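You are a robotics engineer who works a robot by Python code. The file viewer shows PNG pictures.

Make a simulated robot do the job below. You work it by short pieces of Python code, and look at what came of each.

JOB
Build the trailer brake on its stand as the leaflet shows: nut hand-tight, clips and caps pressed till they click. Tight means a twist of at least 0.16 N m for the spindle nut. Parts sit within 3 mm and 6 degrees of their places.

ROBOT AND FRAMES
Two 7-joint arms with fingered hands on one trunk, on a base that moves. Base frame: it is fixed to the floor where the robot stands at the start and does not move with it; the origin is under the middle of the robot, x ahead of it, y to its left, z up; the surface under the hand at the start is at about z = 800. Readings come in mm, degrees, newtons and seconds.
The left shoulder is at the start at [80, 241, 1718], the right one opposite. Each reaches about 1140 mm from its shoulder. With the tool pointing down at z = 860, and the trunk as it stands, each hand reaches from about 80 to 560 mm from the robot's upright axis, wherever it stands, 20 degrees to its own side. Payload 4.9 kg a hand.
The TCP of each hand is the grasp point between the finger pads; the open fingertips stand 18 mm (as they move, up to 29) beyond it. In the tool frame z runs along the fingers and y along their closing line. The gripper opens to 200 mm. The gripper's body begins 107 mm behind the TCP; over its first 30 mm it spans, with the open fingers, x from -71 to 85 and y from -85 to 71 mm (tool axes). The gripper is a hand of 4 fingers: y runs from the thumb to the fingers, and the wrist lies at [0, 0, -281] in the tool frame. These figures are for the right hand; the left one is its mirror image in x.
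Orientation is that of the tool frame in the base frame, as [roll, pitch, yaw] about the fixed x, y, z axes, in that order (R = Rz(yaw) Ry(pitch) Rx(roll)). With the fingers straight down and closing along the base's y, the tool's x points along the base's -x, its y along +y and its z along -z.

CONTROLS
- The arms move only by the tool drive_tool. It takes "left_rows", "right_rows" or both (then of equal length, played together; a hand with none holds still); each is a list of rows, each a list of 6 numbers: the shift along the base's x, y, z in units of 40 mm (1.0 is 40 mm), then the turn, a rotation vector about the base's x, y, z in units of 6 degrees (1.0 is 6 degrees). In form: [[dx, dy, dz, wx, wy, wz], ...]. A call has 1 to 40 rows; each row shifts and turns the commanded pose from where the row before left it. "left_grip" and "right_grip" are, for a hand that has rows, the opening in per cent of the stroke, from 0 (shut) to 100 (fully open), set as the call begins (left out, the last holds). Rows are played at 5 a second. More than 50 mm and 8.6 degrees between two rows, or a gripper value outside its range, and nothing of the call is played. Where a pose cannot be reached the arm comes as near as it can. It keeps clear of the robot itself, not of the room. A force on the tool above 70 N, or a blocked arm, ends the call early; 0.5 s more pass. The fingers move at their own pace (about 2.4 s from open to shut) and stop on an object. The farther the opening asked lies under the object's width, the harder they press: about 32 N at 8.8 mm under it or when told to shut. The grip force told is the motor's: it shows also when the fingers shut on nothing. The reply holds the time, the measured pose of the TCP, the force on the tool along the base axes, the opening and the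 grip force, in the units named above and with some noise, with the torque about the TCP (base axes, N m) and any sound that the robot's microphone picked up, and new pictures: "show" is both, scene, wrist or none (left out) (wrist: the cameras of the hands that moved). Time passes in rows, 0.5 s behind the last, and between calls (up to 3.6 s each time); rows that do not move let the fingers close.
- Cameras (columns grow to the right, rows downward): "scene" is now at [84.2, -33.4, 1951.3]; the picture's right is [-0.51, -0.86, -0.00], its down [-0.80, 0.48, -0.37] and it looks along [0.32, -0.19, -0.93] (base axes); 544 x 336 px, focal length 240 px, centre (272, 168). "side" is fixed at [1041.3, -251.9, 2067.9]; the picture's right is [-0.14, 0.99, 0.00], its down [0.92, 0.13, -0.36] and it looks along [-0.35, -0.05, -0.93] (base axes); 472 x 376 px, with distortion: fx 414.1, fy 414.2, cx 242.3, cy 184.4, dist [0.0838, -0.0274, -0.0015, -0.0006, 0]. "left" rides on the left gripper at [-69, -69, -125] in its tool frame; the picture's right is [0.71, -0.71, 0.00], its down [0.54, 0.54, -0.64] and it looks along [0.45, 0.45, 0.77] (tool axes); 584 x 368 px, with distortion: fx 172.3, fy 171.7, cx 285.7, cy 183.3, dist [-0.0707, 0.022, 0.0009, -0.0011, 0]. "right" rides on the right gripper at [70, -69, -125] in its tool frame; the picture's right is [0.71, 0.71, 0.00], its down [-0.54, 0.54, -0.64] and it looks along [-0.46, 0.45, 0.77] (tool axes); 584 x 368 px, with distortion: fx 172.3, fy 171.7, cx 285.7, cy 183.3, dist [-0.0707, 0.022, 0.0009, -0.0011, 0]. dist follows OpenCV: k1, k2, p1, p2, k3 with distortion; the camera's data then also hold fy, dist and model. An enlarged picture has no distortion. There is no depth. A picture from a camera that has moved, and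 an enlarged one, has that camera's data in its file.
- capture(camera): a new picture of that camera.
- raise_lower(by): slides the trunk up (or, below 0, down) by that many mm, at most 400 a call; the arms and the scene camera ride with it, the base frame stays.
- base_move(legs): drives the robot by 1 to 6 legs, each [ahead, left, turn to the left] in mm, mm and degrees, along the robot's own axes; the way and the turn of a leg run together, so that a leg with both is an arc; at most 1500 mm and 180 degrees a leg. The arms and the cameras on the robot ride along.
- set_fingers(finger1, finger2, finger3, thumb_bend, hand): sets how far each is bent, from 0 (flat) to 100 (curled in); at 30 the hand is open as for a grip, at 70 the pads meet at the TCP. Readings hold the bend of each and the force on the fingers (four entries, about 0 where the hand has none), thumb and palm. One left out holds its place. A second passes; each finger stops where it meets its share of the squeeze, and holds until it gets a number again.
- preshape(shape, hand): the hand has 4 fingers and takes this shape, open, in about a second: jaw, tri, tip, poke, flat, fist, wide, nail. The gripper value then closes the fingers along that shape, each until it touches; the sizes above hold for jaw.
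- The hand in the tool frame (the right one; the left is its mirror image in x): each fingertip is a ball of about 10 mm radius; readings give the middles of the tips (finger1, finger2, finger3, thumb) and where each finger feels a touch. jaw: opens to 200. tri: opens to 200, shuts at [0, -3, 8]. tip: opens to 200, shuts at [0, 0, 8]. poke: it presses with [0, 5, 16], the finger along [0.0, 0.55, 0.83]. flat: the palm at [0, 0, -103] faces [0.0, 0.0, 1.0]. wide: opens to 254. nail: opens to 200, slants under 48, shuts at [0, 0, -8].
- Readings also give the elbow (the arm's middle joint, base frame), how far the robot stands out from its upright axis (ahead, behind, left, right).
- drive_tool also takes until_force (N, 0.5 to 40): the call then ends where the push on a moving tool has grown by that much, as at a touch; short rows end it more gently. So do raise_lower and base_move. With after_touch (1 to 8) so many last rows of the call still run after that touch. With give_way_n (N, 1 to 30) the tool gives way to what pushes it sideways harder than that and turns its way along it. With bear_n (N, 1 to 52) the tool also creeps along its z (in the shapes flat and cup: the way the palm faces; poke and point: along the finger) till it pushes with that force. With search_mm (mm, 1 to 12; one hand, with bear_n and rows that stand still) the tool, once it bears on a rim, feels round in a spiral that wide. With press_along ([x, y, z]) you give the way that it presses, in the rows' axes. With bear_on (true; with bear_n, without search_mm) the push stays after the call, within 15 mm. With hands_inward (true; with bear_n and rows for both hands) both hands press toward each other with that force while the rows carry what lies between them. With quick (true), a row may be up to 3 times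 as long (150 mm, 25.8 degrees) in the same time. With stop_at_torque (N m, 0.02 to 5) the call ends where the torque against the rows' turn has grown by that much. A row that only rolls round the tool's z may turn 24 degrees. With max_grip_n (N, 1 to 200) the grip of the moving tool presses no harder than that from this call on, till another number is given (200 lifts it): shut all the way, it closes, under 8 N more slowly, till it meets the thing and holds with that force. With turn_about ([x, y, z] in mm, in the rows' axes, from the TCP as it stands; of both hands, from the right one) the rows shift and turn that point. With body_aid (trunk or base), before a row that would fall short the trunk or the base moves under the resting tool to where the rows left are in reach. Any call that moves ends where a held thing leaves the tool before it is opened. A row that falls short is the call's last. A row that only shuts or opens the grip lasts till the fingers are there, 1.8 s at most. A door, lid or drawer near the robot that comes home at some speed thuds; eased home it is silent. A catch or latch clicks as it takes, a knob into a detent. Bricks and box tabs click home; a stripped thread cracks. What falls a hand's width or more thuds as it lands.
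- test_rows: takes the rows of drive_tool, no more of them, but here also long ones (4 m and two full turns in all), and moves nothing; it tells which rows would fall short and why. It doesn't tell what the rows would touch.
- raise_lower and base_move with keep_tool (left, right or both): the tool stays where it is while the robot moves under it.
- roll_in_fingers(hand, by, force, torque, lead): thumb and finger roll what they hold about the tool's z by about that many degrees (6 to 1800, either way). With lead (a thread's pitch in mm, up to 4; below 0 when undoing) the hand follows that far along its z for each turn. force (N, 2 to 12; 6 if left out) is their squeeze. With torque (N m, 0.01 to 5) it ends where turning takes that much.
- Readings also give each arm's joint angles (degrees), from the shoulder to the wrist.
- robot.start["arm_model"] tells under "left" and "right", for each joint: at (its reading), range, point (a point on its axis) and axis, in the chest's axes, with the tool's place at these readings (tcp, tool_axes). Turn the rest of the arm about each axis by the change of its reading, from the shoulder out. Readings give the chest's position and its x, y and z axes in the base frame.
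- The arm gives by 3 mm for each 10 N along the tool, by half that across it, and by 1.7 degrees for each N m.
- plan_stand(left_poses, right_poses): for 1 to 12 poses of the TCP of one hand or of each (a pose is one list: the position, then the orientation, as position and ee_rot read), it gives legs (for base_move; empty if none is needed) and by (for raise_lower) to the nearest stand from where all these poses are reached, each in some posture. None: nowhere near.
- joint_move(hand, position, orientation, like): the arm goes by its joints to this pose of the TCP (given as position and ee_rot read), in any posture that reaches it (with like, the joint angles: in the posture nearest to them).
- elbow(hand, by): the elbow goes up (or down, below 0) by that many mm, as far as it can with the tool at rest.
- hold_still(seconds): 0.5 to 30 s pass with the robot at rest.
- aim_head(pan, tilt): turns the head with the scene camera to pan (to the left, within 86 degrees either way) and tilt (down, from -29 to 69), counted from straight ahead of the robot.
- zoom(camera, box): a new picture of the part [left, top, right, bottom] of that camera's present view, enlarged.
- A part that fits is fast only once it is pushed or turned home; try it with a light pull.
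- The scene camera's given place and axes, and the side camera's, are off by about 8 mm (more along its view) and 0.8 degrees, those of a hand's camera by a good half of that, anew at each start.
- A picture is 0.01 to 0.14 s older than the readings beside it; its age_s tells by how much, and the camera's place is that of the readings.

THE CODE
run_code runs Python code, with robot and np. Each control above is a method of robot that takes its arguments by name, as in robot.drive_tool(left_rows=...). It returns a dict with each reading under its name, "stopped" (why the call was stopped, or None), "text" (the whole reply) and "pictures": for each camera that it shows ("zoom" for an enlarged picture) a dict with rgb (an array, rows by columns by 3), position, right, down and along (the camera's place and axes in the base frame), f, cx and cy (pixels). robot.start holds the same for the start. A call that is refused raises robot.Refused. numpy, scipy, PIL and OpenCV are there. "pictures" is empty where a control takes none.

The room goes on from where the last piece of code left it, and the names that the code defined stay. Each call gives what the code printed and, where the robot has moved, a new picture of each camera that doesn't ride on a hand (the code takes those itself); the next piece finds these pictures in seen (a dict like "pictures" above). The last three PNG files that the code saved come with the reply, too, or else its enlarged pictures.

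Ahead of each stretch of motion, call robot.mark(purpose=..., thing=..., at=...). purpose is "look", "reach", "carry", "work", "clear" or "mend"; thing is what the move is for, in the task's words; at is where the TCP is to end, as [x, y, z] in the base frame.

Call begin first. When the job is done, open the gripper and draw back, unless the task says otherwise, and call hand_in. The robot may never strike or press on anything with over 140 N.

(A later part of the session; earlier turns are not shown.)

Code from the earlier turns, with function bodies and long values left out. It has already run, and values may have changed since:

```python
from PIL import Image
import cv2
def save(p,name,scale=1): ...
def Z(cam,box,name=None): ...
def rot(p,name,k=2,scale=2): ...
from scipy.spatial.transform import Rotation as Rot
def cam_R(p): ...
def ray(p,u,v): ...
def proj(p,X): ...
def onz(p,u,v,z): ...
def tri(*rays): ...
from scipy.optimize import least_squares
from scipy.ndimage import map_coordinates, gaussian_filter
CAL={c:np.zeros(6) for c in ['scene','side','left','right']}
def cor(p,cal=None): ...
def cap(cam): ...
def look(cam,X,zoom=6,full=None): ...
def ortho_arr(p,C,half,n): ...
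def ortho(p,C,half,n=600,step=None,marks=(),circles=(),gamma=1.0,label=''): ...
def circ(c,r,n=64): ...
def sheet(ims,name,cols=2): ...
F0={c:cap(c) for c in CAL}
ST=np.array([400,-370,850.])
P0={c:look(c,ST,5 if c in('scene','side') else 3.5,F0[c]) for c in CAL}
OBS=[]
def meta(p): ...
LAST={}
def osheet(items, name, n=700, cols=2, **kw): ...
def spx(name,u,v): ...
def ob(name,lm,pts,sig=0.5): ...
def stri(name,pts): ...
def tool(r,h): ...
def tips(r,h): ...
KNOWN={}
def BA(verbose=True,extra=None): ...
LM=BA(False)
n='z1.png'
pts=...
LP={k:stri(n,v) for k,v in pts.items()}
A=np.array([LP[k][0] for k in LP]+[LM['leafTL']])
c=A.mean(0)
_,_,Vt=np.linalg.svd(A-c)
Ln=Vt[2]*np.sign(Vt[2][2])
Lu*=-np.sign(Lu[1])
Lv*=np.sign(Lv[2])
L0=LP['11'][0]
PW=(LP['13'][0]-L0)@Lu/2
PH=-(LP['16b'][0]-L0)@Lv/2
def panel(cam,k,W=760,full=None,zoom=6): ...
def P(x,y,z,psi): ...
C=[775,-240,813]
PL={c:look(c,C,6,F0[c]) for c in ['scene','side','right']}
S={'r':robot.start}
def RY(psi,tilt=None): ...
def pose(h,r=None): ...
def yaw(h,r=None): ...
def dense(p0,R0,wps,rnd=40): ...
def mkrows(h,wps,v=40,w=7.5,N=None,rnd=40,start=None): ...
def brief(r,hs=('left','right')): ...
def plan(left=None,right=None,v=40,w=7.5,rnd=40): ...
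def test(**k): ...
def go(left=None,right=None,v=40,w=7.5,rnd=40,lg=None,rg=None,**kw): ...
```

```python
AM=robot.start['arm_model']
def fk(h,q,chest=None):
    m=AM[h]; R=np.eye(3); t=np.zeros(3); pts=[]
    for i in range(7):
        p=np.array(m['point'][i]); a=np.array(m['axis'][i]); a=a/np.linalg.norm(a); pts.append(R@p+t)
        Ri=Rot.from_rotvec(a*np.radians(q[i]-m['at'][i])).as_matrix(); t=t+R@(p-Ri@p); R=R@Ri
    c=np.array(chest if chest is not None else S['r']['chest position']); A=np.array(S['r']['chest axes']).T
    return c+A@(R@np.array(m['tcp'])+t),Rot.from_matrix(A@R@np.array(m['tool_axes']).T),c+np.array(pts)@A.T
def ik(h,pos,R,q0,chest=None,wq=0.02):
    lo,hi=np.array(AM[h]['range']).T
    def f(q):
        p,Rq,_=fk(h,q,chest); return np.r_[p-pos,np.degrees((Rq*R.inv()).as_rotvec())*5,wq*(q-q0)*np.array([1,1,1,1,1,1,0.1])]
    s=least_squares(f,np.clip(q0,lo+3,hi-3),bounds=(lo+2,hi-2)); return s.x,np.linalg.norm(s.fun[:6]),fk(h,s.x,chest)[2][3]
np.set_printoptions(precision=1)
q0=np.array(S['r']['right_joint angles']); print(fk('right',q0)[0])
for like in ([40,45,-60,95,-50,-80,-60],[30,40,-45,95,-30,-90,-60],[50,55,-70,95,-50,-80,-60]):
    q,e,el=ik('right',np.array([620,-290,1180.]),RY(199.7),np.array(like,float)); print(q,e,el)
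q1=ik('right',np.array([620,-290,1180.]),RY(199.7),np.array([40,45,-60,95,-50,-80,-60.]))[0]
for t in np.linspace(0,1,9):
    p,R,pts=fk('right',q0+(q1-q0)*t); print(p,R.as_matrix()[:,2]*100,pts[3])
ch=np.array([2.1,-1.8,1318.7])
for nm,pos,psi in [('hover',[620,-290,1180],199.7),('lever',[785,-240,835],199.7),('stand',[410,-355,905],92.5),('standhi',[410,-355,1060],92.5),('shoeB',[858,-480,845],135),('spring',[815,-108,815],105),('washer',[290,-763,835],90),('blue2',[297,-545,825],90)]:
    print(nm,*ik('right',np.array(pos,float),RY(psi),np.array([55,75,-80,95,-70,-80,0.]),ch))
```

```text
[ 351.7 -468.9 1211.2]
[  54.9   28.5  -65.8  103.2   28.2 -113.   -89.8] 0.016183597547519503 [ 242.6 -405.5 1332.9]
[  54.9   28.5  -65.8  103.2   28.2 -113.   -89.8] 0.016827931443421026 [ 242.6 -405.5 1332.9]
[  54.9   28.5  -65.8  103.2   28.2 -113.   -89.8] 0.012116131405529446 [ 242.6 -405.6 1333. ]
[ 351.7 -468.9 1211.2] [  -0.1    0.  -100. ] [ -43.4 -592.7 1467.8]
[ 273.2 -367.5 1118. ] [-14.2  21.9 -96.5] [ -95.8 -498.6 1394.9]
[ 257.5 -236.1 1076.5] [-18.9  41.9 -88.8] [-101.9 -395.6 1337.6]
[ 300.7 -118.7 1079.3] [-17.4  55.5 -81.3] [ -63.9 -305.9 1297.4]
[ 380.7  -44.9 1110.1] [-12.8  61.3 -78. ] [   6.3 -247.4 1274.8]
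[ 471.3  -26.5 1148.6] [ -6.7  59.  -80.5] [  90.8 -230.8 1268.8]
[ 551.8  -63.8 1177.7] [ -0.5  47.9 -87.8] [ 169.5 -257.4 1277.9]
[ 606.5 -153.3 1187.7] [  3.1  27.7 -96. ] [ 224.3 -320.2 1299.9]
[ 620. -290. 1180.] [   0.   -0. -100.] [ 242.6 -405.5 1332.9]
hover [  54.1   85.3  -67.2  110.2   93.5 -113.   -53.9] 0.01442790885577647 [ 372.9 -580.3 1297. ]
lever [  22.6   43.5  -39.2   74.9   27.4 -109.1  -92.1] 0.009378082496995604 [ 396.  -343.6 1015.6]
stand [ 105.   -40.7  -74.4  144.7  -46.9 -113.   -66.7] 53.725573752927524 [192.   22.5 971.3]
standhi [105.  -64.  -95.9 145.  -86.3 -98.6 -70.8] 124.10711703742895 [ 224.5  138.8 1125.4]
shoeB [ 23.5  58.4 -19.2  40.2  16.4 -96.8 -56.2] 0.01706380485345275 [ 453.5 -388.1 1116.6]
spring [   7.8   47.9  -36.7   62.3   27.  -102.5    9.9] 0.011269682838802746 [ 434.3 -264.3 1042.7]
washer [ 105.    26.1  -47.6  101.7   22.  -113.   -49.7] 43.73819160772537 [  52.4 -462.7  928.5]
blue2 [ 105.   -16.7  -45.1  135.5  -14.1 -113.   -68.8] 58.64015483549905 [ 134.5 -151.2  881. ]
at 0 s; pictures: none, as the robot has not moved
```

```python
def swivels(h,pos,zc):
    sh=np.array([80,241 if h=='left' else -241,zc-1.]); W=np.array(pos,float)+[0,0,281]; L1,L2=449.,412.
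    D=np.linalg.norm(W-sh)
    if D>L1+L2-3: return 'far %.0f'%D
    u=(W-sh)/D; a=(L1**2-L2**2+D*D)/(2*D); r=np.sqrt(L1**2-a*a); dn=np.array([0,0,-1.]);dn-=u*(dn@u);dn/=np.linalg.norm(dn)
    out=np.cross([0,0,1.],u); out/=np.linalg.norm(out); out*=1 if h=='left' else -1
    j4=180-np.degrees(np.arccos((L1**2+L2**2-D*D)/(2*L1*L2))); ok=[]
    for s in range(-90,181,5):
        E=sh+u*a+r*(dn*np.cos(np.radians(s))+out*np.sin(np.radians(s))); e=E-sh
        az=np.degrees(np.arctan2(e[1],e[0])); j2=np.degrees(np.arccos(-e[2]/L1)); j6=90+np.degrees(np.arcsin((W-E)[2]/L2))
        if abs(az)<105 and j2<122 and j6<113 and j4<145: ok.append(s)
    if not ok: return 'none'
    seg=np.split(np.array(ok),np.where(np.diff(ok)>5)[0]+1)
    return 'D%.0f '%D+','.join('%d..%d'%(g[0],g[-1]) for g in seg)
for h,lst in [('right',[('lever',[785,-240,835]),('clip',[555,-398,815]),('stand',[410,-355,900]),('adjst',[340,-360,900]),('standhi',[420,-363,1070]),('shoeB',[858,-480,845]),('spring',[815,-108,815]),('washer',[290,-763,835]),('blue2',[297,-545,825]),('retain',[650,-780,815])]),('left',[('stand',[420,-363,900]),('standhi',[420,-363,1120]),('shoeA',[394,-50,840]),('drum',[605,128,880]),('gold1',[765,9,815]),('gold2',[366,119,815]),('spring',[815,-108,815]),('lever',[785,-240,835])])]:
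    for nm,p in lst: print(h,nm.ljust(8),[swivels(h,p,z).ljust(24) for z in (1318,1368,1418,1468,1568)])
```

```text
right lever    ['D733 -90..180           ', 'D748 -90..180           ', 'D767 -90..180           ', 'D788 -90..180           ', 'D837 -90..180           ']
right clip     ['D547 -90..-35,35..180   ', 'D569 -90..-5,5..180     ', 'D594 -90..180           ', 'D623 -90..180           ', 'D687 -90..180           ']
right stand    ['D375 -90..-55,55..150   ', 'D396 -90..-50,50..180   ', 'D421 -90..-35,35..180   ', 'D451 -90..-10,40..180   ', 'D520 -90..-15,50..180   ']
right adjst    ['D317 -90..-55,55..155   ', 'D341 -90..-50,55..180   ', 'D371 -90..-35,65..180   ', 'D404 -90..-20,70..180   ', 'D480 -90..-25,70..180   ']
right standhi  ['D363 -90..-70,70..120   ', 'D362 -90..-65,65..125   ', 'D367 -90..-65,65..135   ', 'D379 -90..-60,60..145   ', 'D421 -90..-40,40..180   ']
right shoeB    ['D836 -90..180           ', 'D849 -90..180           ', 'far 864                 ', 'far 882                 ', 'far 926                 ']
right spring   ['D779 -90..180           ', 'D795 -90..180           ', 'D813 -90..180           ', 'D834 -90..180           ', 'far 883                 ']
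right washer   ['D597 -90..-30,30..30,120..180', 'D616 -90..25,120..180   ', 'D638 -90..25,115..180   ', 'D663 -90..25,110..180   ', 'D721 -90..30,100..180   ']
right blue2    ['D429 -90..-40,115..180  ', 'D456 -90..-25,110..180  ', 'D486 -90..-5,110..180   ', 'D519 -90..-5,110..180   ', 'D593 -90..-5,105..180   ']
right retain   ['D815 -90..180           ', 'D830 -90..180           ', 'D848 -90..180           ', 'far 868                 ', 'far 915                 ']
left stand    ['D706 -90..-25,25..180   ', 'D718 -90..180           ', 'D732 -90..180           ', 'D750 -90..180           ', 'D793 -90..180           ']
left standhi  ['D698 -90..-65,65..140   ', 'D694 -90..-60,60..145   ', 'D693 -90..-50,50..165   ', 'D696 -90..-45,45..180   ', 'D713 -90..180           ']
left shoeA    ['D471 -90..-45,45..180   ', 'D494 -90..-70,30..180   ', 'D520 -90..-70,-15..180  ', 'D550 -90..-70,-10..180  ', 'D618 -90..-70,-5..180   ']
left drum     ['D559 -90..-45,45..180   ', 'D575 -90..-35,35..180   ', 'D595 -90..-10,10..180   ', 'D618 -90..180           ', 'D673 -90..180           ']
left gold1    ['D756 -90..180           ', 'D772 -90..180           ', 'D791 -90..180           ', 'D813 -90..180           ', 'far 863                 ']
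left gold2    ['D381 -90..-50,40..180   ', 'D412 -90..-60,20..180   ', 'D447 -90..-60,15..180   ', 'D484 -90..-65,20..180   ', 'D564 -90..-65,20..180   ']
left spring   ['D843 -90..180           ', 'D858 -90..180           ', 'far 875                 ', 'far 894                 ', 'far 940                 ']
left lever    ['far 877                 ', 'far 890                 ', 'far 905                 ', 'far 923                 ', 'far 965                 ']
at 0 s; pictures: none, as the robot has not moved
```

```python
def dev(h,qa,qb):
    Pp=np.array([fk(h,qa+(qb-qa)*t)[0] for t in np.linspace(0,1,21)]); a,b=Pp[0],Pp[-1]; u=(b-a)/np.linalg.norm(b-a)
    t=np.clip((Pp-a)@u,0,np.linalg.norm(b-a)); return np.linalg.norm(Pp-a-t[:,None]*u,axis=1).max(),Pp[:,2].min(),Pp[:,1].max()
for pos in ([620,-290,1130],[560,-330,1130],[520,-350,1110],[640,-280,1080],[600,-300,1060]):
    for like in ([0,20,0,90,0,-110,-90],[-20,20,20,90,0,-110,-90],[30,30,-30,90,20,-110,-90],[-50,15,50,90,0,-110,-90]):
        q,e,el=ik('right',np.array(pos,float),RY(199.7),np.array(like,float)); print(pos,q,round(e,1),el,np.array(dev('right',q0,q)))
```

```text
[620, -290, 1130] [   3.1   13.5    2.5   98.8   -0.6 -112.3 -115.5] 0.0 [ 224.3 -250.2 1292.5] [ 216.4 1028.3 -232.1]
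[620, -290, 1130] [ -14.3   14.5   23.4   98.8   -6.1 -112.  -120.5] 0.0 [ 228.1 -219.8 1294.2] [ 167.2 1039.6 -273.4]
[620, -290, 1130] [  32.8   15.6  -33.4   98.8    9.2 -111.7 -106.7] 0.0 [ 221.5 -304.4 1296.3] [ 292.2 1031.2 -136.7]
[620, -290, 1130] [ -35.8   19.3   51.3   98.8  -16.  -110.4 -129.3] 0.0 [ 238.7 -166.  1304.2] [ 104.1 1067.7 -290. ]
[560, -330, 1130] [  64.9   13.   -62.4  107.4   12.6 -113.  -107.9] 0.1 [ 164.2 -333.4 1286.4] [ 324.6 1053.1  -97.4]
[560, -330, 1130] [ -43.8   13.1   62.4  107.4  -12.6 -113.  -132.7] 0.1 [ 192.1 -183.9 1286.5] [  62.2 1103.1 -330. ]
[560, -330, 1130] [  65.    13.1  -62.5  107.4   12.6 -113.  -107.8] 0.0 [ 164.2 -333.8 1286.5] [ 324.8 1053.2  -97. ]
[560, -330, 1130] [ -43.9   13.1   62.5  107.4  -12.6 -113.  -132.7] 0.0 [ 192.2 -183.6 1286.6] [  62.  1103.3 -330. ]
[520, -350, 1110] [   7.1    1.8    7.   110.5   -0.2 -112.3 -123.9] 0.0 [ 134.6 -252.4 1272.1] [ 177.5 1046.7 -299.8]
[520, -350, 1110] [ -12.7    2.1   27.4  110.5   -1.  -112.3 -124.8] 0.0 [ 135.9 -247.4 1272.2] [ 127.2 1062.7 -336.7]
[520, -350, 1110] [  37.4    2.   -24.   110.5    0.9 -112.3 -122.8] 0.0 [ 132.9 -259.5 1272.1] [ 246.4 1035.5 -227.9]
[520, -350, 1110] [ -42.     3.4   58.1  110.5   -3.1 -112.3 -126.9] 0.0 [ 139.5 -234.3 1272.6] [  54.1 1096.7 -350. ]
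[640, -280, 1080] [   2.5   14.4    1.9   90.4   -0.5 -104.8 -114.2] 0.0 [ 231.6 -248.4 1295. ] [ 221.8  996.1 -222.1]
[640, -280, 1080] [ -14.3   15.4   22.9   90.4   -6.1 -104.6 -119.1] 0.0 [ 234.9 -217.5 1296.8] [ 173.2 1005.  -264.6]
[640, -280, 1080] [  31.2   16.7  -34.3   90.4    9.6 -104.2 -105.4] 0.0 [ 230.4 -304.1 1299.3] [ 297.9 1005.3 -122. ]
[640, -280, 1080] [ -34.8   20.1   50.7   90.4  -15.9 -103.  -127.5] 0.0 [ 245.1 -164.9 1306.9] [ 112.7 1029.3 -280. ]
[600, -300, 1060] [   3.7    9.2    3.2   94.5   -0.5 -103.7 -116.7] 0.0 [ 192.2 -250.1 1283. ] [ 204.4  996.5 -248.8]
[600, -300, 1060] [ -14.6   10.    24.4   94.5   -4.2 -103.6 -120.2] 0.0 [ 195.4 -228.2 1283.9] [ 154.1 1007.6 -288.8]
[600, -300, 1060] [  33.7   10.5  -31.6   94.5    5.7 -103.5 -110.9] 0.0 [ 189.2 -287.1 1284.6] [ 278.7  999.7 -157.8]
[600, -300, 1060] [ -38.3   14.1   54.    94.5  -11.7 -102.6 -127.1] 0.0 [ 204.8 -184.6 1289.9] [  88.8 1034.4 -300. ]
at 0 s; pictures: none, as the robot has not moved
```

```python
robot.mark(purpose="reach",thing="brake shoe",at=[394,-30,1000])
r=go(left=[([394,-30,1000],22.4)],lg=25)
print(r['text'])
PLf=cap('left'); save(PLf,'z1.png',2)
```

```text
> left joints allow a turn about the tool's z of: [140.0, -200.0]
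t=5.9 left [392.4, -31.2, 998.3] [-179.6, 0.3, 22.8] F [1.1, 0.3, -0.5] T [0.01, 0.01, 0.04] w 50.0 g 0.1
    bend [60.0, 60.0, 60.0, 60.0] ff [0.0, 0.0, 0.0, 0.1, 0.0, 0.0] tips [[-33.7, -0.3, 8.2], [-0.5, 34.0, 7.7], [35.2, -0.1, 8.2], [-0.1, -35.1, 8.7]] j [-28.5, -5.5, -11.2, 102.3, -1.0, -97.2, -27.7] el [71.7, 234.1, 1266.6]
time: 5.9
left_position: [392.4, -31.2, 998.3]
left_ee_rot: [-179.6, 0.3, 22.8]
left_ft_force: [1.1, 0.3, -0.5]
left_ft_torque: [0.01, 0.01, 0.04]
left_grip_width: 50.0
left_gripper_force: 0.1
left_shape: jaw
left_bend: [60.0, 60.0, 60.0, 60.0]
left_finger forces: [0.0, 0.0, 0.0, 0.1, 0.0, 0.0]
left_fingertips: [[-33.7, -0.3, 8.2], [-0.5, 34.0, 7.7], [35.2, -0.1, 8.2], [-0.1, -35.1, 8.7]]
left_joint angles: [-28.5, -5.5, -11.2, 102.3, -1.0, -97.2, -27.7]
left_elbow: [71.7, 234.1, 1266.6]
right_position: [352.8, -470.6, 1212.7]
right_ee_rot: [179.9, -0.1, -179.9]
right_ft_force: [-0.5, 0.0, 0.1]
right_ft_torque: [-0.02, -0.02, 0.02]
right_grip_width: 200.0
right_gripper_force: 0.0
right_shape: jaw
right_bend: [30.0, 30.0, 30.0, 30.0]
right_finger forces: [0.0, 0.1, 0.0, 0.1, 0.0, 0.0]
right_fingertips: [[109.0, 0.1, 8.4], [-0.5, 109.9, 8.0], [-108.8, 0.4, 8.6], [-0.3, -110.4, 7.4]]
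right_joint angles: [-64.8, -58.1, 67.3, 132.9, 52.2, -96.9, -68.1]
right_elbow: [-42.5, -591.6, 1470.0]
left joints allow a turn about the tool's z of: [140.0, -200.0]
trunk travel left (down, up): [-736.0, 104.0]
robot x, y, heading: [-6.7, -1.0, 0.3]
stands out: [476.0, 300.0, 345.0, 685.0]
chest position: [1.5, -0.8, 1718.4]
chest axes: [[1.0, 0.0, -0.0007], [0.0, 1.0, 0.001], [0.0007, -0.001, 1.0]]
head pan, tilt: [-30.8, 68.3]
at 6 s; pictures: scene, side, z1.png
```

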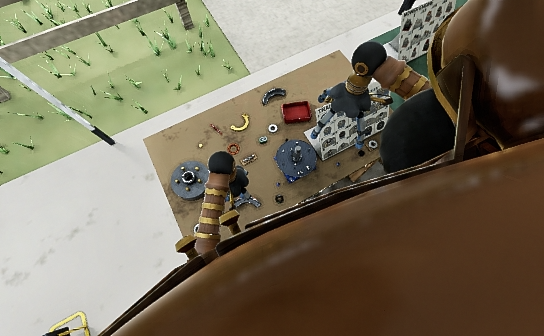

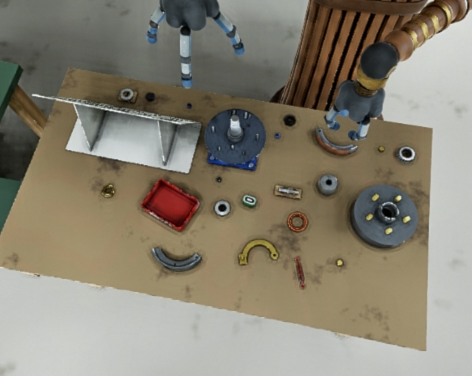

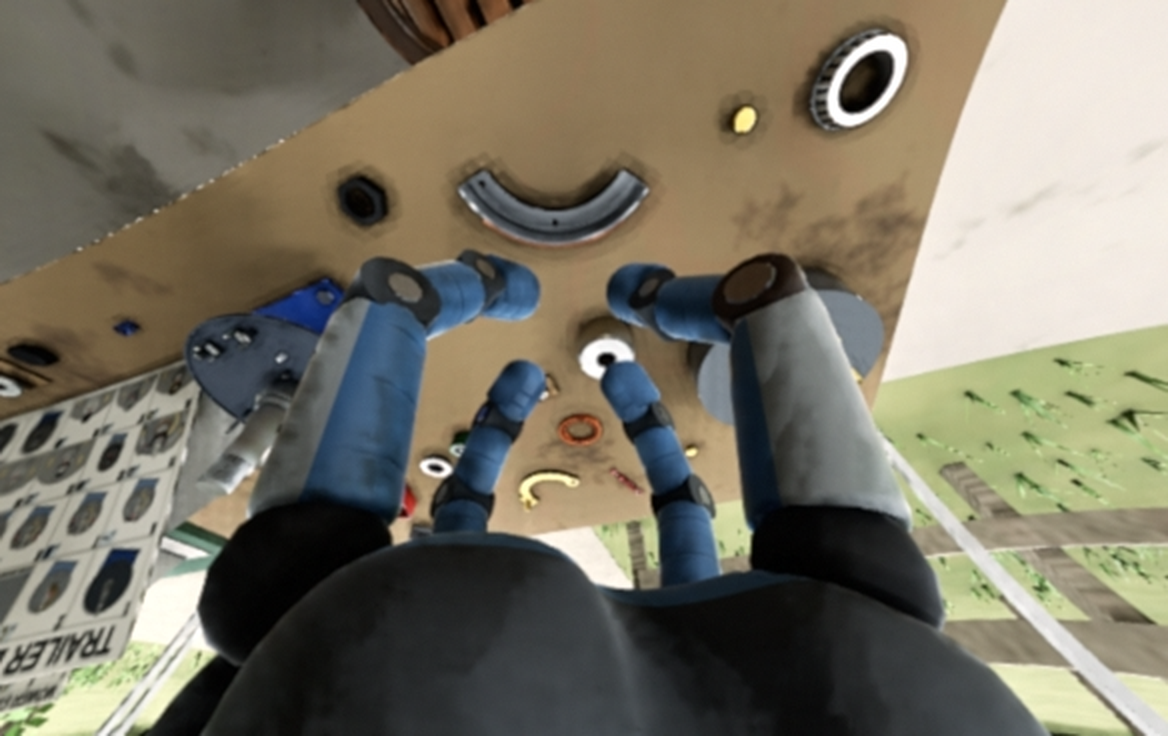

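```python
np.set_printoptions(precision=2)
def samp(p,X,ch=None):
    q=cor(p); uv=proj(q,X); g=p['rgb'].astype(float)
    g=g.mean(2) if ch is None else g@np.array(ch,float)
    return map_coordinates(g,[uv[:,1],uv[:,0]],order=1,cval=np.nan)
def cfit(p,C,r,pol=0,search=3,ch=None,arc=None,fixr=False,win=1.2):
    # pol +1: brighter outside, -1: darker outside. arc: (a0,a1) degrees
    C=np.array(C,float); a=np.radians(np.linspace(*(arc or (0,355)),72)); U=np.stack([np.cos(a),np.sin(a),0*a],1)
    q=cor(p); px=np.linalg.norm(C-q['position'])/p['f']; d=max(0.35,px*0.9)
    if search>0:
        g=np.arange(-search,search+.01,max(0.3,search/10)); D=np.array([[x,y,0] for x in g for y in g])
        o=samp(p,(C+D[:,None]+U*(r+d)).reshape(-1,3),ch).reshape(len(D),-1); i=samp(p,(C+D[:,None]+U*(r-d)).reshape(-1,3),ch).reshape(len(D),-1)
        s=np.nan_to_num(o-i); s=np.abs(s) if pol==0 else s*pol; C=C+D[np.argmax((np.sign(s)*np.sqrt(np.abs(s))).sum(1))]
    for it in range(3):
        rr=np.linspace(r-win-d,r+win+d,41); X=(C+U[:,None]*rr[None,:,None]).reshape(-1,3)
        G=np.nan_to_num(np.gradient(gaussian_filter(samp(p,X,ch).reshape(72,41),(0,max(1,0.5*px/(rr[1]-rr[0]))),mode='nearest'),axis=1)); G=np.abs(G) if pol==0 else G*pol
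        w=np.clip(G-0.6*G.max(1,keepdims=True),0,None); ok=w.sum(1)>0; e=(w[ok]*rr).sum(1)/w[ok].sum(1); W=np.sqrt(np.minimum(1,G.max(1)[ok]/np.median(G.max(1)[ok])))
        E=C[:2]+U[ok,:2]*e[:,None]
        s=least_squares(lambda x:W*(np.linalg.norm(E-x[:2],axis=1)-(r if fixr else x[2])),[C[0],C[1],r],loss='cauchy',f_scale=0.15)
        C=np.array([s.x[0],s.x[1],C[2]]); r=r if fixr else s.x[2]
    return C,r,float(np.median(np.abs(s.fun)))
def addob(nm,p,C,sig=0.3):
    uv=proj(cor(p),C)[0]; OBS.append((nm,meta(p),uv[0],uv[1],sig))
FEAT={'sp_top':(12.3,-1),'lever_hole':(4.4,1),'gcap':(11,1),'gold1':(7.6,-1),'gold2':(7.6,-1),'obear':(13.5,1),'shoeA_mid':(2.9,1),'shoeA_end':(2.9,1),'shoeB_mid':(2.9,1),'shoeB_end':(2.9,1),'washer':(13.5,1),'piv_top':(3.4,-1),'spr_eye1':(3,1)}
def survey(cam,names,name,search=3,zoom=6,n=330):
    f=cap(cam); out=[];ims=[]
    for m in names:
        r,pol=FEAT[m]; p=look(cam,LM[m],zoom,f); C,rr,e=cfit(p,LM[m],r,pol,search); out.append((m,p,C))
        print(cam,m,C-LM[m],'r %.2f e %.2f'%(rr,e)); ims.append(ortho(p,C,max(8,r*1.7),n,circles=[(C,rr)],label=m))
    if name: sheet(ims,name,cols=5)
    return out
A1=survey('left',['sp_top','lever_hole','gold1','gold2','obear','shoeA_mid','shoeA_end','washer','gcap'],'z1.png')
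A2=survey('side',['sp_top','lever_hole','gold1','gold2','obear','shoeB_mid','shoeB_end','washer','gcap','spr_eye1'],'z2.png')
A3=survey('right',['sp_top','lever_hole','gold1','obear','shoeB_mid','shoeB_end','gcap','piv_top'],'z3.png')
```

```text
left sp_top [-1.92 -0.2   0.  ] r 12.21 e 0.43
left lever_hole [-4.03  3.9   0.  ] r 3.93 e 0.07
left gold1 [-2.64  2.52  0.  ] r 8.07 e 0.14
left gold2 [-1.37  2.72  0.  ] r 7.37 e 0.22
left obear [-4.07  6.23  0.  ] r 13.22 e 0.06
left shoeA_mid [-1.68  3.5   0.  ] r 2.87 e 0.03
left shoeA_end [-1.46  3.62  0.  ] r 2.88 e 0.02
left washer [4.75 3.87 0.  ] r 11.70 e 0.60
left gcap [-2.85  3.12  0.  ] r 10.60 e 0.03
side sp_top [1.62 0.76 0.  ] r 12.82 e 0.30
side lever_hole [0.11 0.2  0.  ] r 4.33 e 0.03
side gold1 [0.34 0.15 0.  ] r 7.67 e 0.11
side gold2 [-0.31  1.44  0.  ] r 7.76 e 0.13
side obear [-0.16  0.46  0.  ] r 13.68 e 0.02
side shoeB_mid [0.47 0.   0.  ] r 2.90 e 0.02
side shoeB_end [-0.17  0.    0.  ] r 2.91 e 0.02
side washer [ 0.36 -0.38  0.  ] r 12.63 e 0.05
side gcap [-0.3   0.69  0.  ] r 10.67 e 0.06
side spr_eye1 [0.15 0.55 0.  ] r 3.21 e 0.06
right sp_top [-1.74 -1.3   0.  ] r 12.76 e 0.33
right lever_hole [-1.82 -0.39  0.  ] r 3.79 e 0.03
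right gold1 [-1.45 -0.39  0.  ] r 8.05 e 0.18
right obear [-1.13  0.5   0.  ] r 13.24 e 0.04
right shoeB_mid [-1.84  0.25  0.  ] r 2.45 e 0.03
right shoeB_end [-1.72  0.24  0.  ] r 2.44 e 0.05
right gcap [-0.95 -0.14  0.  ] r 10.15 e 0.06
right piv_top [-0.76  0.13  0.  ] r 3.22 e 0.09
at 6 s; pictures: z1.png, z2.png, z3.png
```

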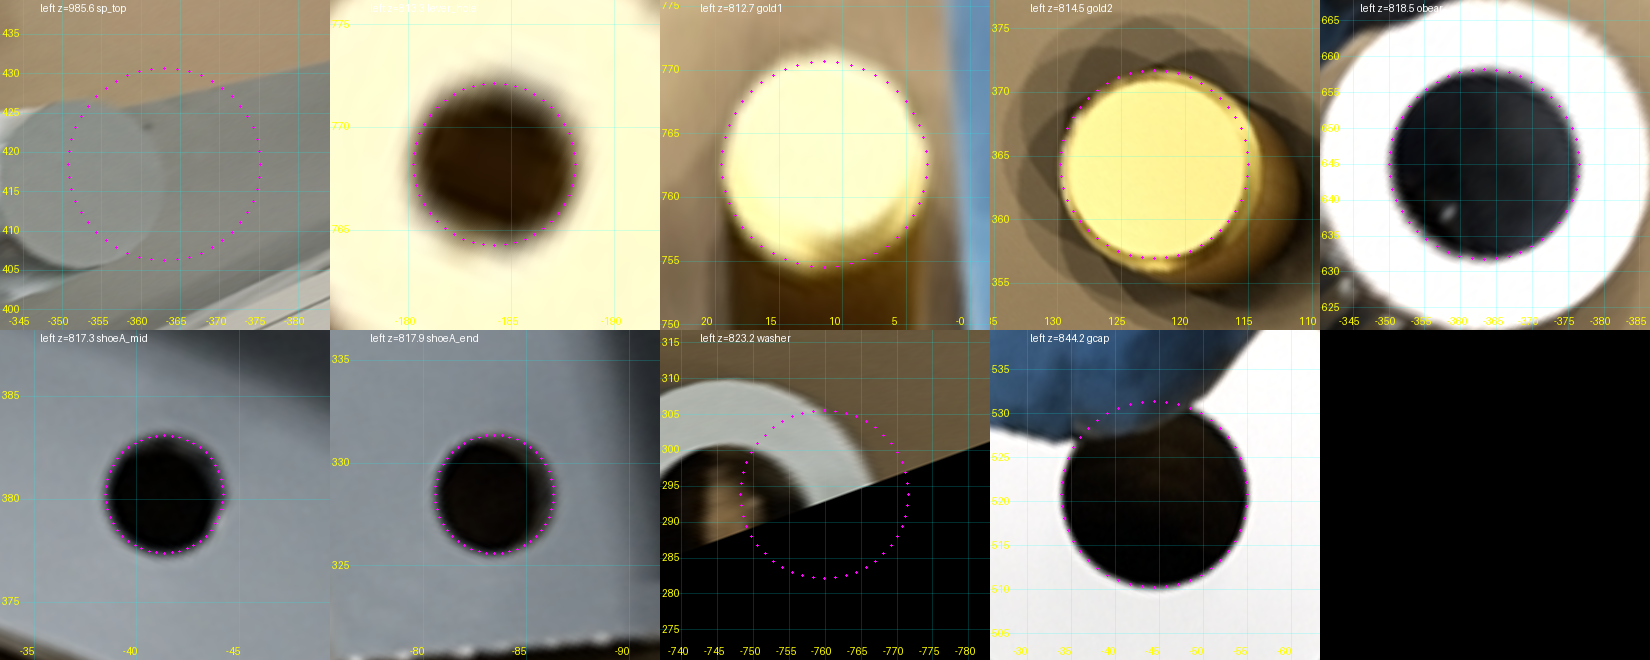

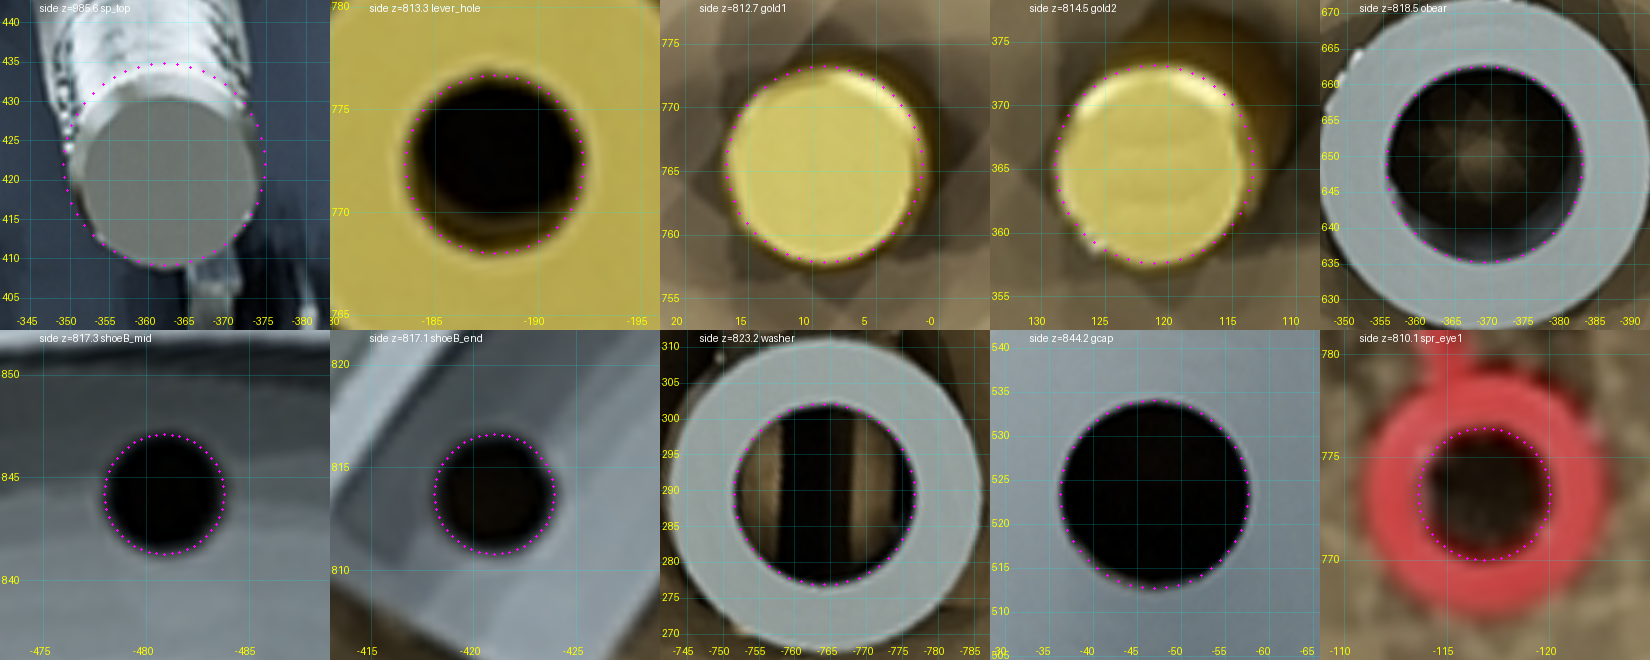

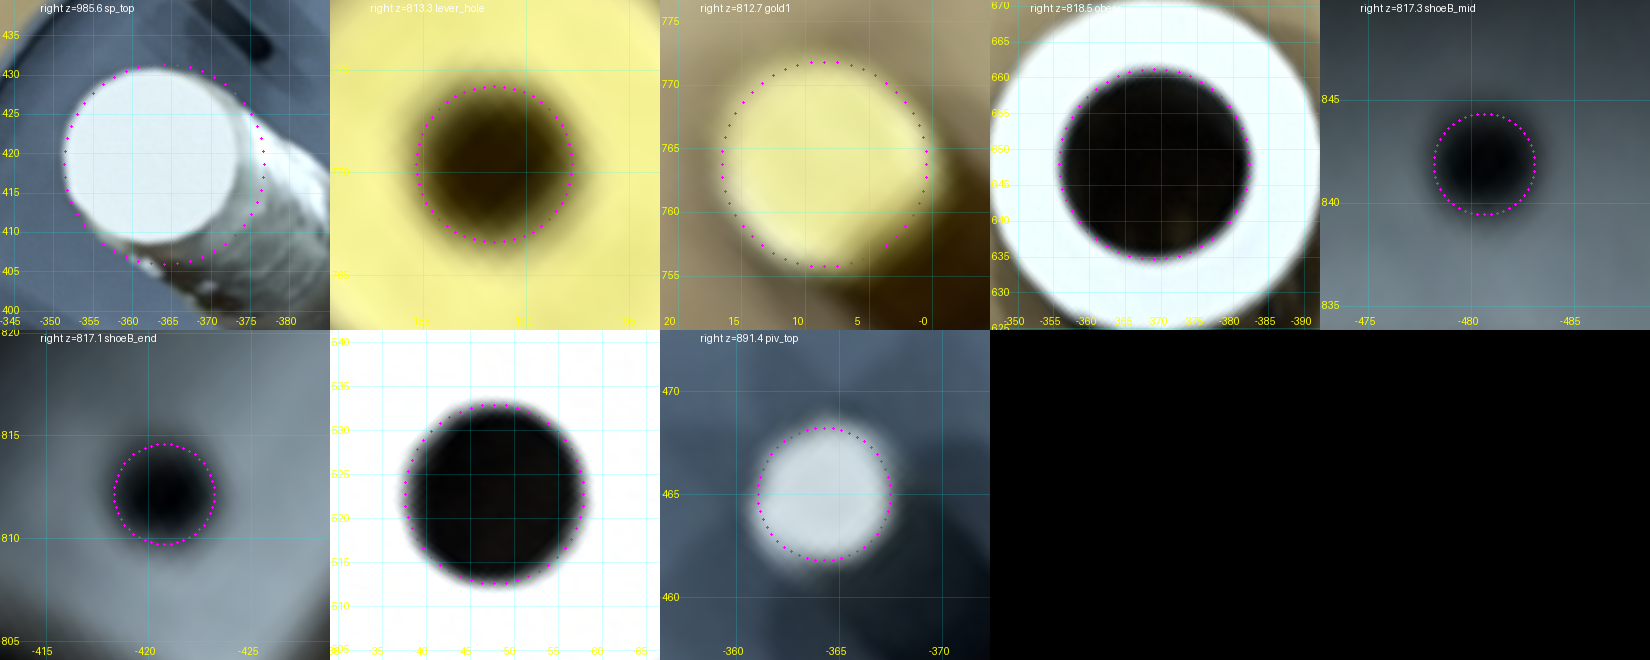

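```python
np.set_printoptions(precision=4)
for c in ['right','scene','side']:
    a=F0[c];b=cap(c); print(c,a['position'],b['position'],np.degrees(Rot.from_matrix(cam_R(b).T@cam_R(a)).as_rotvec()))
for p,r in [(F0['right'],robot.start),(cap('right'),S['r']),(F0['left'],robot.start),(cap('left'),S['r'])]:
    t,R=tool(r,p['cam']); print(p['cam'],R.T@(p['position']-t),R.T@p['along'],R.T@p['right'])
# true image shift of the right camera
p1=look('right',ST,3.5,F0['right']); a=cv2.cvtColor(P0['right']['rgb'],cv2.COLOR_RGB2GRAY).astype(np.float32); b=cv2.cvtColor(p1['rgb'],cv2.COLOR_RGB2GRAY).astype(np.float32)
print(cv2.phaseCorrelate(a,b),P0['right']['cx'],p1['cx'],P0['right']['cy'],p1['cy'],p1['f'])
for i in range(3):
    r=robot.capture(camera='left'); print(r['pictures']['left']['position'],r['pictures']['left']['along'],r.get('time'),r.get('left_position'))
np.set_printoptions(precision=2)
```

```text
right [ 283.4 -538.  1337.7] [ 282.2 -538.3 1337.1] [ 0.0695  0.0647 -0.0303]
scene [  84.2  -33.4 1951.3] [  83.4  -32.9 1951.3] [-0.0169 -0.0287 -0.0005]
side [1041.3 -251.9 2067.9] [1041.3 -251.9 2067.9] [0. 0. 0.]
right [  69.9391  -68.5595 -125.498 ] [-0.4565  0.4527  0.766 ] [0.7049 0.7093 0.001 ]
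right [  70.9351  -67.3597 -124.3941] [-0.4559  0.4534  0.7659] [ 0.7045  0.7097 -0.0007]
left [ -68.2048  -69.7631 -124.7412] [0.4558 0.4537 0.7658] [ 0.7062 -0.708  -0.0008]
left [ -70.3696  -72.1488 -122.9325] [0.4534 0.4552 0.7663] [ 0.7089 -0.7053 -0.0006]
((-5.613775513469591, -0.3618329517231018), 0.885593206108941) 247.5 243.0 376.5 375.1 578.9
[ 300.5    7.5 1122.1] [ 0.5886 -0.2405 -0.7718] None None
[ 300.5    7.5 1122.1] [ 0.5886 -0.2405 -0.7718] None None
[ 300.5    7.5 1122.1] [ 0.5886 -0.2405 -0.7718] None None
at 6 s; pictures: 138_zoom.png
```

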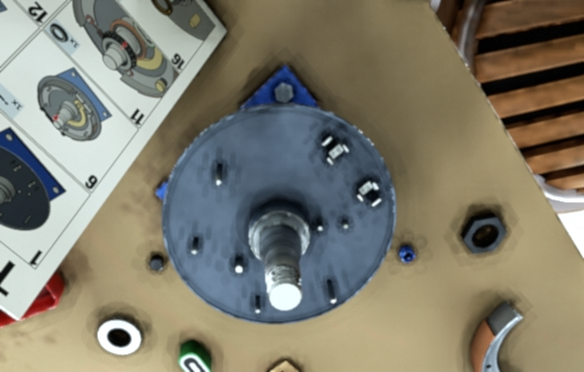

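```python
np.set_printoptions(precision=2)
for i in range(5):
    r=robot.hold_still(seconds=0.5); S['r']=r
    out=[]
    for h,m in (('left','shoeA_mid'),('right','obear')):
        p=look(h,LM[m]); t,R=tool(r,h); C,rr,e=cfit(p,LM[m],FEAT[m][0],1,4); uv=proj(cor(p),C)[0]
        print(h,r[h+'_position'],r[h+'_ee_rot'],R.T@(p['position']-t),C,(uv-[p['cx'],p['cy']])/p['f']*1000)
    print(r['chest position'],r['robot x, y, heading'],r['time'])
Image.new('RGB',(8,8)).save('z1.png')
```

```text
left [392.5, -31.2, 998.4] [-179.7, 0.4, 22.7] [ -70.84  -71.76 -122.93] [380.21 -41.37 817.28] [ -48.6  -426.06]
right [352.8, -470.6, 1212.8] [179.9, -0.1, -179.9] [  70.93  -67.36 -124.29] [ 647.91 -369.05  818.54] [-214.09  -64.49]
[1.5, -0.8, 1718.4] [-6.7, -1.0, 0.3] 6.4
left [392.5, -31.2, 998.4] [-179.7, 0.4, 22.7] [ -70.8   -71.85 -122.83] [380.11 -41.24 817.28] [ -48.63 -426.21]
right [352.8, -470.6, 1212.8] [179.9, -0.1, -179.9] [  70.93  -67.36 -124.29] [ 647.89 -369.06  818.54] [-214.07  -64.5 ]
[1.5, -0.8, 1718.4] [-6.7, -1.0, 0.3] 6.9
left [392.5, -31.2, 998.4] [-179.7, 0.4, 22.7] [ -70.8   -71.85 -122.93] [380.12 -41.25 817.28] [ -48.64 -426.32]
right [352.8, -470.6, 1212.8] [179.9, -0.1, -179.9] [  70.93  -67.36 -124.29] [ 647.89 -369.11  818.54] [-214.04  -64.52]
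[1.5, -0.8, 1718.4] [-6.7, -1.0, 0.3] 7.4
left [392.5, -31.2, 998.4] [-179.7, 0.4, 22.7] [ -70.8   -71.85 -122.93] [380.12 -41.25 817.28] [ -48.64 -426.34]
right [352.8, -470.7, 1212.8] [179.9, -0.1, -179.9] [  70.93  -67.36 -124.29] [ 647.95 -369.17  818.54] [-214.06  -64.43]
[1.4, -0.8, 1718.4] [-6.7, -1.0, 0.3] 7.9
left [392.5, -31.2, 998.4] [-179.7, 0.4, 22.7] [ -70.8   -71.85 -122.93] [380.12 -41.26 817.28] [ -48.65 -426.31]
right [352.8, -470.6, 1212.8] [179.9, -0.1, -179.9] [  70.93  -67.36 -124.29] [ 647.9  -369.1   818.54] [-214.05  -64.51]
[1.4, -0.8, 1718.4] [-6.7, -1.0, 0.3] 8.4
at 8 s; pictures: scene, side, z1.png
```

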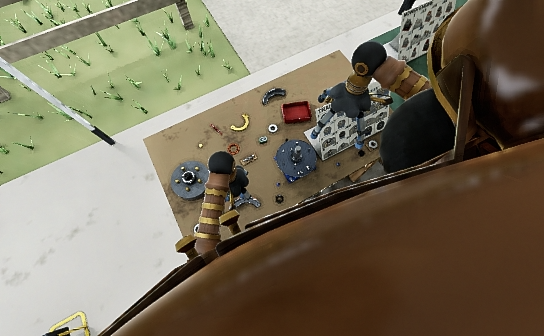

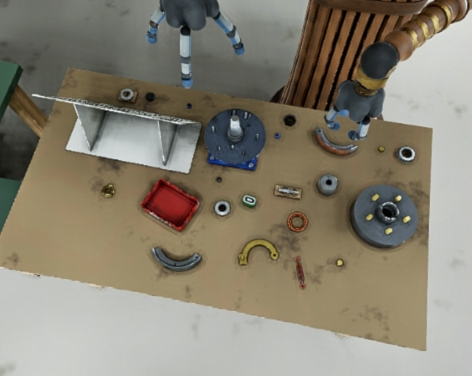

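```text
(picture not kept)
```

```python
from scipy.sparse import lil_matrix
EP=[1]; FR={}; READ={0:robot.start,1:S['r']}
def fkey(p): return (p['cam'],p.get('ep',0)) if p['cam']!='side' else None
def cor(p,cal=None):
    if p.get('_cor'): p=p['_raw']
    c=(cal or CAL)[p['cam']]+((cal or {}).get('FR',FR)).get(fkey(p),0)
    R=cam_R(p).T; U,_,Vt=np.linalg.svd(R); R=U@Vt
    q=dict(p); q['position']=np.array(p['position'])+R@c[:3]
    R2=R@Rot.from_rotvec(np.radians(c[3:])).as_matrix()
    q['right'],q['down'],q['along']=R2[:,0],R2[:,1],R2[:,2]; q['_cor']=True; q['_raw']=p
    return q
def cap(cam):
    p=dict(robot.capture(camera=cam)['pictures'][cam]); p['cam']=cam; p['ep']=EP[0]; return p
_look=look
def look(cam,X,zoom=6,full=None):
    p=_look(cam,X,zoom,full); p['ep']=EP[0]; return p
_brief=brief
def brief(r,hs=('left','right')):
    EP[0]+=1; READ[EP[0]]=r; return _brief(r,hs)
def osheet(items,name,n=700,cols=2,**kw):
    cal={c:CAL[c].copy() for c in CAL}; cal['FR']={k:v.copy() for k,v in FR.items()}
    LAST[name]=(items,n,cols,cal)
    sheet([ortho(p,np.array(C,float),h,n,**kw) for p,C,h in items],name,cols)
FPRI=np.array([.7,.7,.7,.1,.1,.1])
def BA(verbose=False,extra=None):
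    cams=list(CAL); cnt={}
    for o in OBS: cnt[o[0]]=cnt.get(o[0],0)+1
    names=sorted(m for m in cnt if cnt[m]>1 and m not in KNOWN)
    obs=[o for o in OBS if o[0] in names or o[0] in KNOWN]
    fr=sorted({fkey(o[1]) for o in obs}-{None})
    X0=[LM[m] if m in LM else tri(*[ray(cor(o[1]),o[2],o[3]) for o in obs if o[0]==m])[0] for m in names]
    pre=[]
    for o in obs:
        p=o[1]; R=cam_R(p).T; U,_,Vt=np.linalg.svd(R); R=U@Vt
        pos,d=ray(p,o[2],o[3]); pre.append((cams.index(p['cam']),pos,R,R.T@d,fr.index(fkey(p)) if fkey(p) else len(fr)))
    ci,pos,Rs,dc,fi=[np.array([a[k] for a in pre]) for k in range(5)]; sg=np.array([o[4] for o in obs])
    idx=np.array([names.index(o[0]) if o[0] in names else -1 for o in obs]); KX=np.array([KNOWN.get(o[0],np.zeros(3)) for o in obs])
    pri=np.array([[6,6,10,.6,.6,.6],[6,6,10,.6,.6,.6],[3,3,5,.35,.35,.35],[3,3,5,.35,.35,.35]]); n0=24+6*len(fr)
    def geo(x):
        c=x[:24].reshape(4,6)[ci]+np.r_[x[24:n0],np.zeros(6)].reshape(-1,6)[fi]; L=x[n0:].reshape(-1,3)
        X=np.where(idx[:,None]>=0,L[idx],KX); dR=Rot.from_rotvec(np.radians(c[:,3:])).as_matrix()
        return np.cross(X-pos-np.einsum('nij,nj->ni',Rs,c[:,:3]),np.einsum('nij,njk,nk->ni',Rs,dR,dc))
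    def res(x):
        r=[(geo(x)/sg[:,None]).ravel(),(x[:24].reshape(4,6)/pri).ravel(),(x[24:n0].reshape(-1,6)/FPRI).ravel()]
        if extra: r.append(np.array(extra(dict(zip(names,x[n0:].reshape(-1,3))))))
        return np.concatenate(r)
    s=least_squares(res,np.concatenate([np.ravel([CAL[c] for c in cams]),np.ravel([FR.get(k,np.zeros(6)) for k in fr]),np.ravel(X0)]),loss='soft_l1',f_scale=2,x_scale='jac',max_nfev=40)
    for i,c in enumerate(cams): CAL[c]=s.x[6*i:6*i+6].copy()
    for i,k in enumerate(fr): FR[k]=s.x[24+6*i:30+6*i].copy()
    LM.update(dict(zip(names,s.x[n0:].reshape(-1,3)))); e=np.linalg.norm(geo(s.x),axis=1)
    sd=np.sqrt(np.diag(np.linalg.inv(s.jac.T@s.jac)))
    for i,c in enumerate(cams): print(c,CAL[c],'sd',sd[6*i:6*i+6])
    for k in fr[-40:] if verbose else [k for k in fr if k[1]>=EP[0]-1]: print(k,FR[k])
    for k,m in enumerate(names):
        if verbose is True or (verbose and m in verbose): print(m,LM[m],sd[n0+3*k:n0+3+3*k],' '.join('%s%d:%.1f'%(o[1]['cam'][:2],o[1].get('ep',0),ee) for o,ee in zip(obs,e) if o[0]==m))
    print('rms',np.sqrt(np.mean(e**2)))
def take(A,ok,sig=0.2):
    for m,p,C in A:
        if m in ok: p.setdefault('ep',EP[0]); addob(m,p,C,sig)
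for m,p,C in A1+A2+A3: p['ep']=1
take(A1,['lever_hole','obear','shoeA_mid','shoeA_end','gcap'])
take(A2,['lever_hole','obear','shoeB_mid','shoeB_end','washer','gcap','spr_eye1'],0.12)
take(A3,['lever_hole','obear','shoeB_mid','shoeB_end','gcap','piv_top'],0.25)
BA()
FEAT['sp_top']=(10.8,0); FEAT['washer']=(12.6,1); FEAT['gcap']=(10.6,1)
A1=survey('left',['sp_top'],'z1.png',5)+survey('side',['sp_top','shoeA_mid','piv_top'],None,2)+survey('right',['sp_top','shoeA_mid'],None,2)+survey('scene',['sp_top','lever_hole','obear','shoeA_mid','shoeA_end','shoeB_mid','shoeB_end','gcap','washer','spr_eye1'],None,3)
sheet([ortho(p,C,max(8,FEAT[m][0]*1.7),330,circles=[(C,FEAT[m][0])],label=m) for m,p,C in A1],'z1.png',cols=5)
p=look('left',[400,-363,890],3); save(p,'z2.png',2.5)
```

```text
scene [-6.04  1.84 -7.81 -0.93 -0.06  0.85] sd [2.86 2.75 2.85 0.17 0.17 0.17]
side [ 1.1  -6.05 -1.59 -0.04  0.02 -0.53] sd [3.01 3.33 3.15 0.16 0.14 0.14]
left [ 0.51  3.25 -1.53 -0.12 -0.33 -0.23] sd [1.09 1.5  1.47 0.12 0.14 0.15]
right [-2.16  0.17  2.05  0.25 -0.07 -0.26] sd [1.48 1.84 1.66 0.14 0.13 0.15]
('left', 0) [ 0.04 -0.18  0.2   0.01 -0.01 -0.02]
('left', 1) [-0.01  0.34 -0.23 -0.02 -0.02 -0.  ]
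('right', 0) [-0.04  0.02  0.21  0.04  0.02  0.  ]
('right', 1) [-0.07 -0.01 -0.17 -0.02 -0.03 -0.02]
('scene', 0) [-0.07  0.02 -0.04 -0.02 -0.    0.02]
rms 0.7127304057545365
left sp_top [-0.21  0.46  0.  ] r 11.09 e 0.09
side sp_top [-0.52  0.34  0.  ] r 11.05 e 0.07
side shoeA_mid [-2.57  0.86  0.  ] r 1.74 e 0.20
side piv_top [-0.19  0.08  0.  ] r 3.09 e 0.10
right sp_top [-0.26  0.34  0.  ] r 11.11 e 0.05
right shoeA_mid [-0.27  0.83  0.  ] r 2.54 e 0.04
scene sp_top [ 0.52 -0.27  0.  ] r 11.10 e 0.11
scene lever_hole [ 0.14 -0.01  0.  ] r 4.18 e 0.08
scene obear [ 0.29 -0.29  0.  ] r 13.53 e 0.08
scene shoeA_mid [ 0.15 -0.39  0.  ] r 2.82 e 0.06
scene shoeA_end [ 0.13 -0.56  0.  ] r 2.89 e 0.08
scene shoeB_mid [ 0.19 -0.04  0.  ] r 2.89 e 0.08
scene shoeB_end [ 0.06 -0.19  0.  ] r 2.86 e 0.07
scene gcap [ 2.92 -2.06  0.  ] r 10.05 e 0.60
scene washer [ 0.34 -0.77  0.  ] r 12.65 e 0.07
scene spr_eye1 [ 0.17 -0.22  0.  ] r 3.16 e 0.08
at 8 s; pictures: z1.png, z2.png
```

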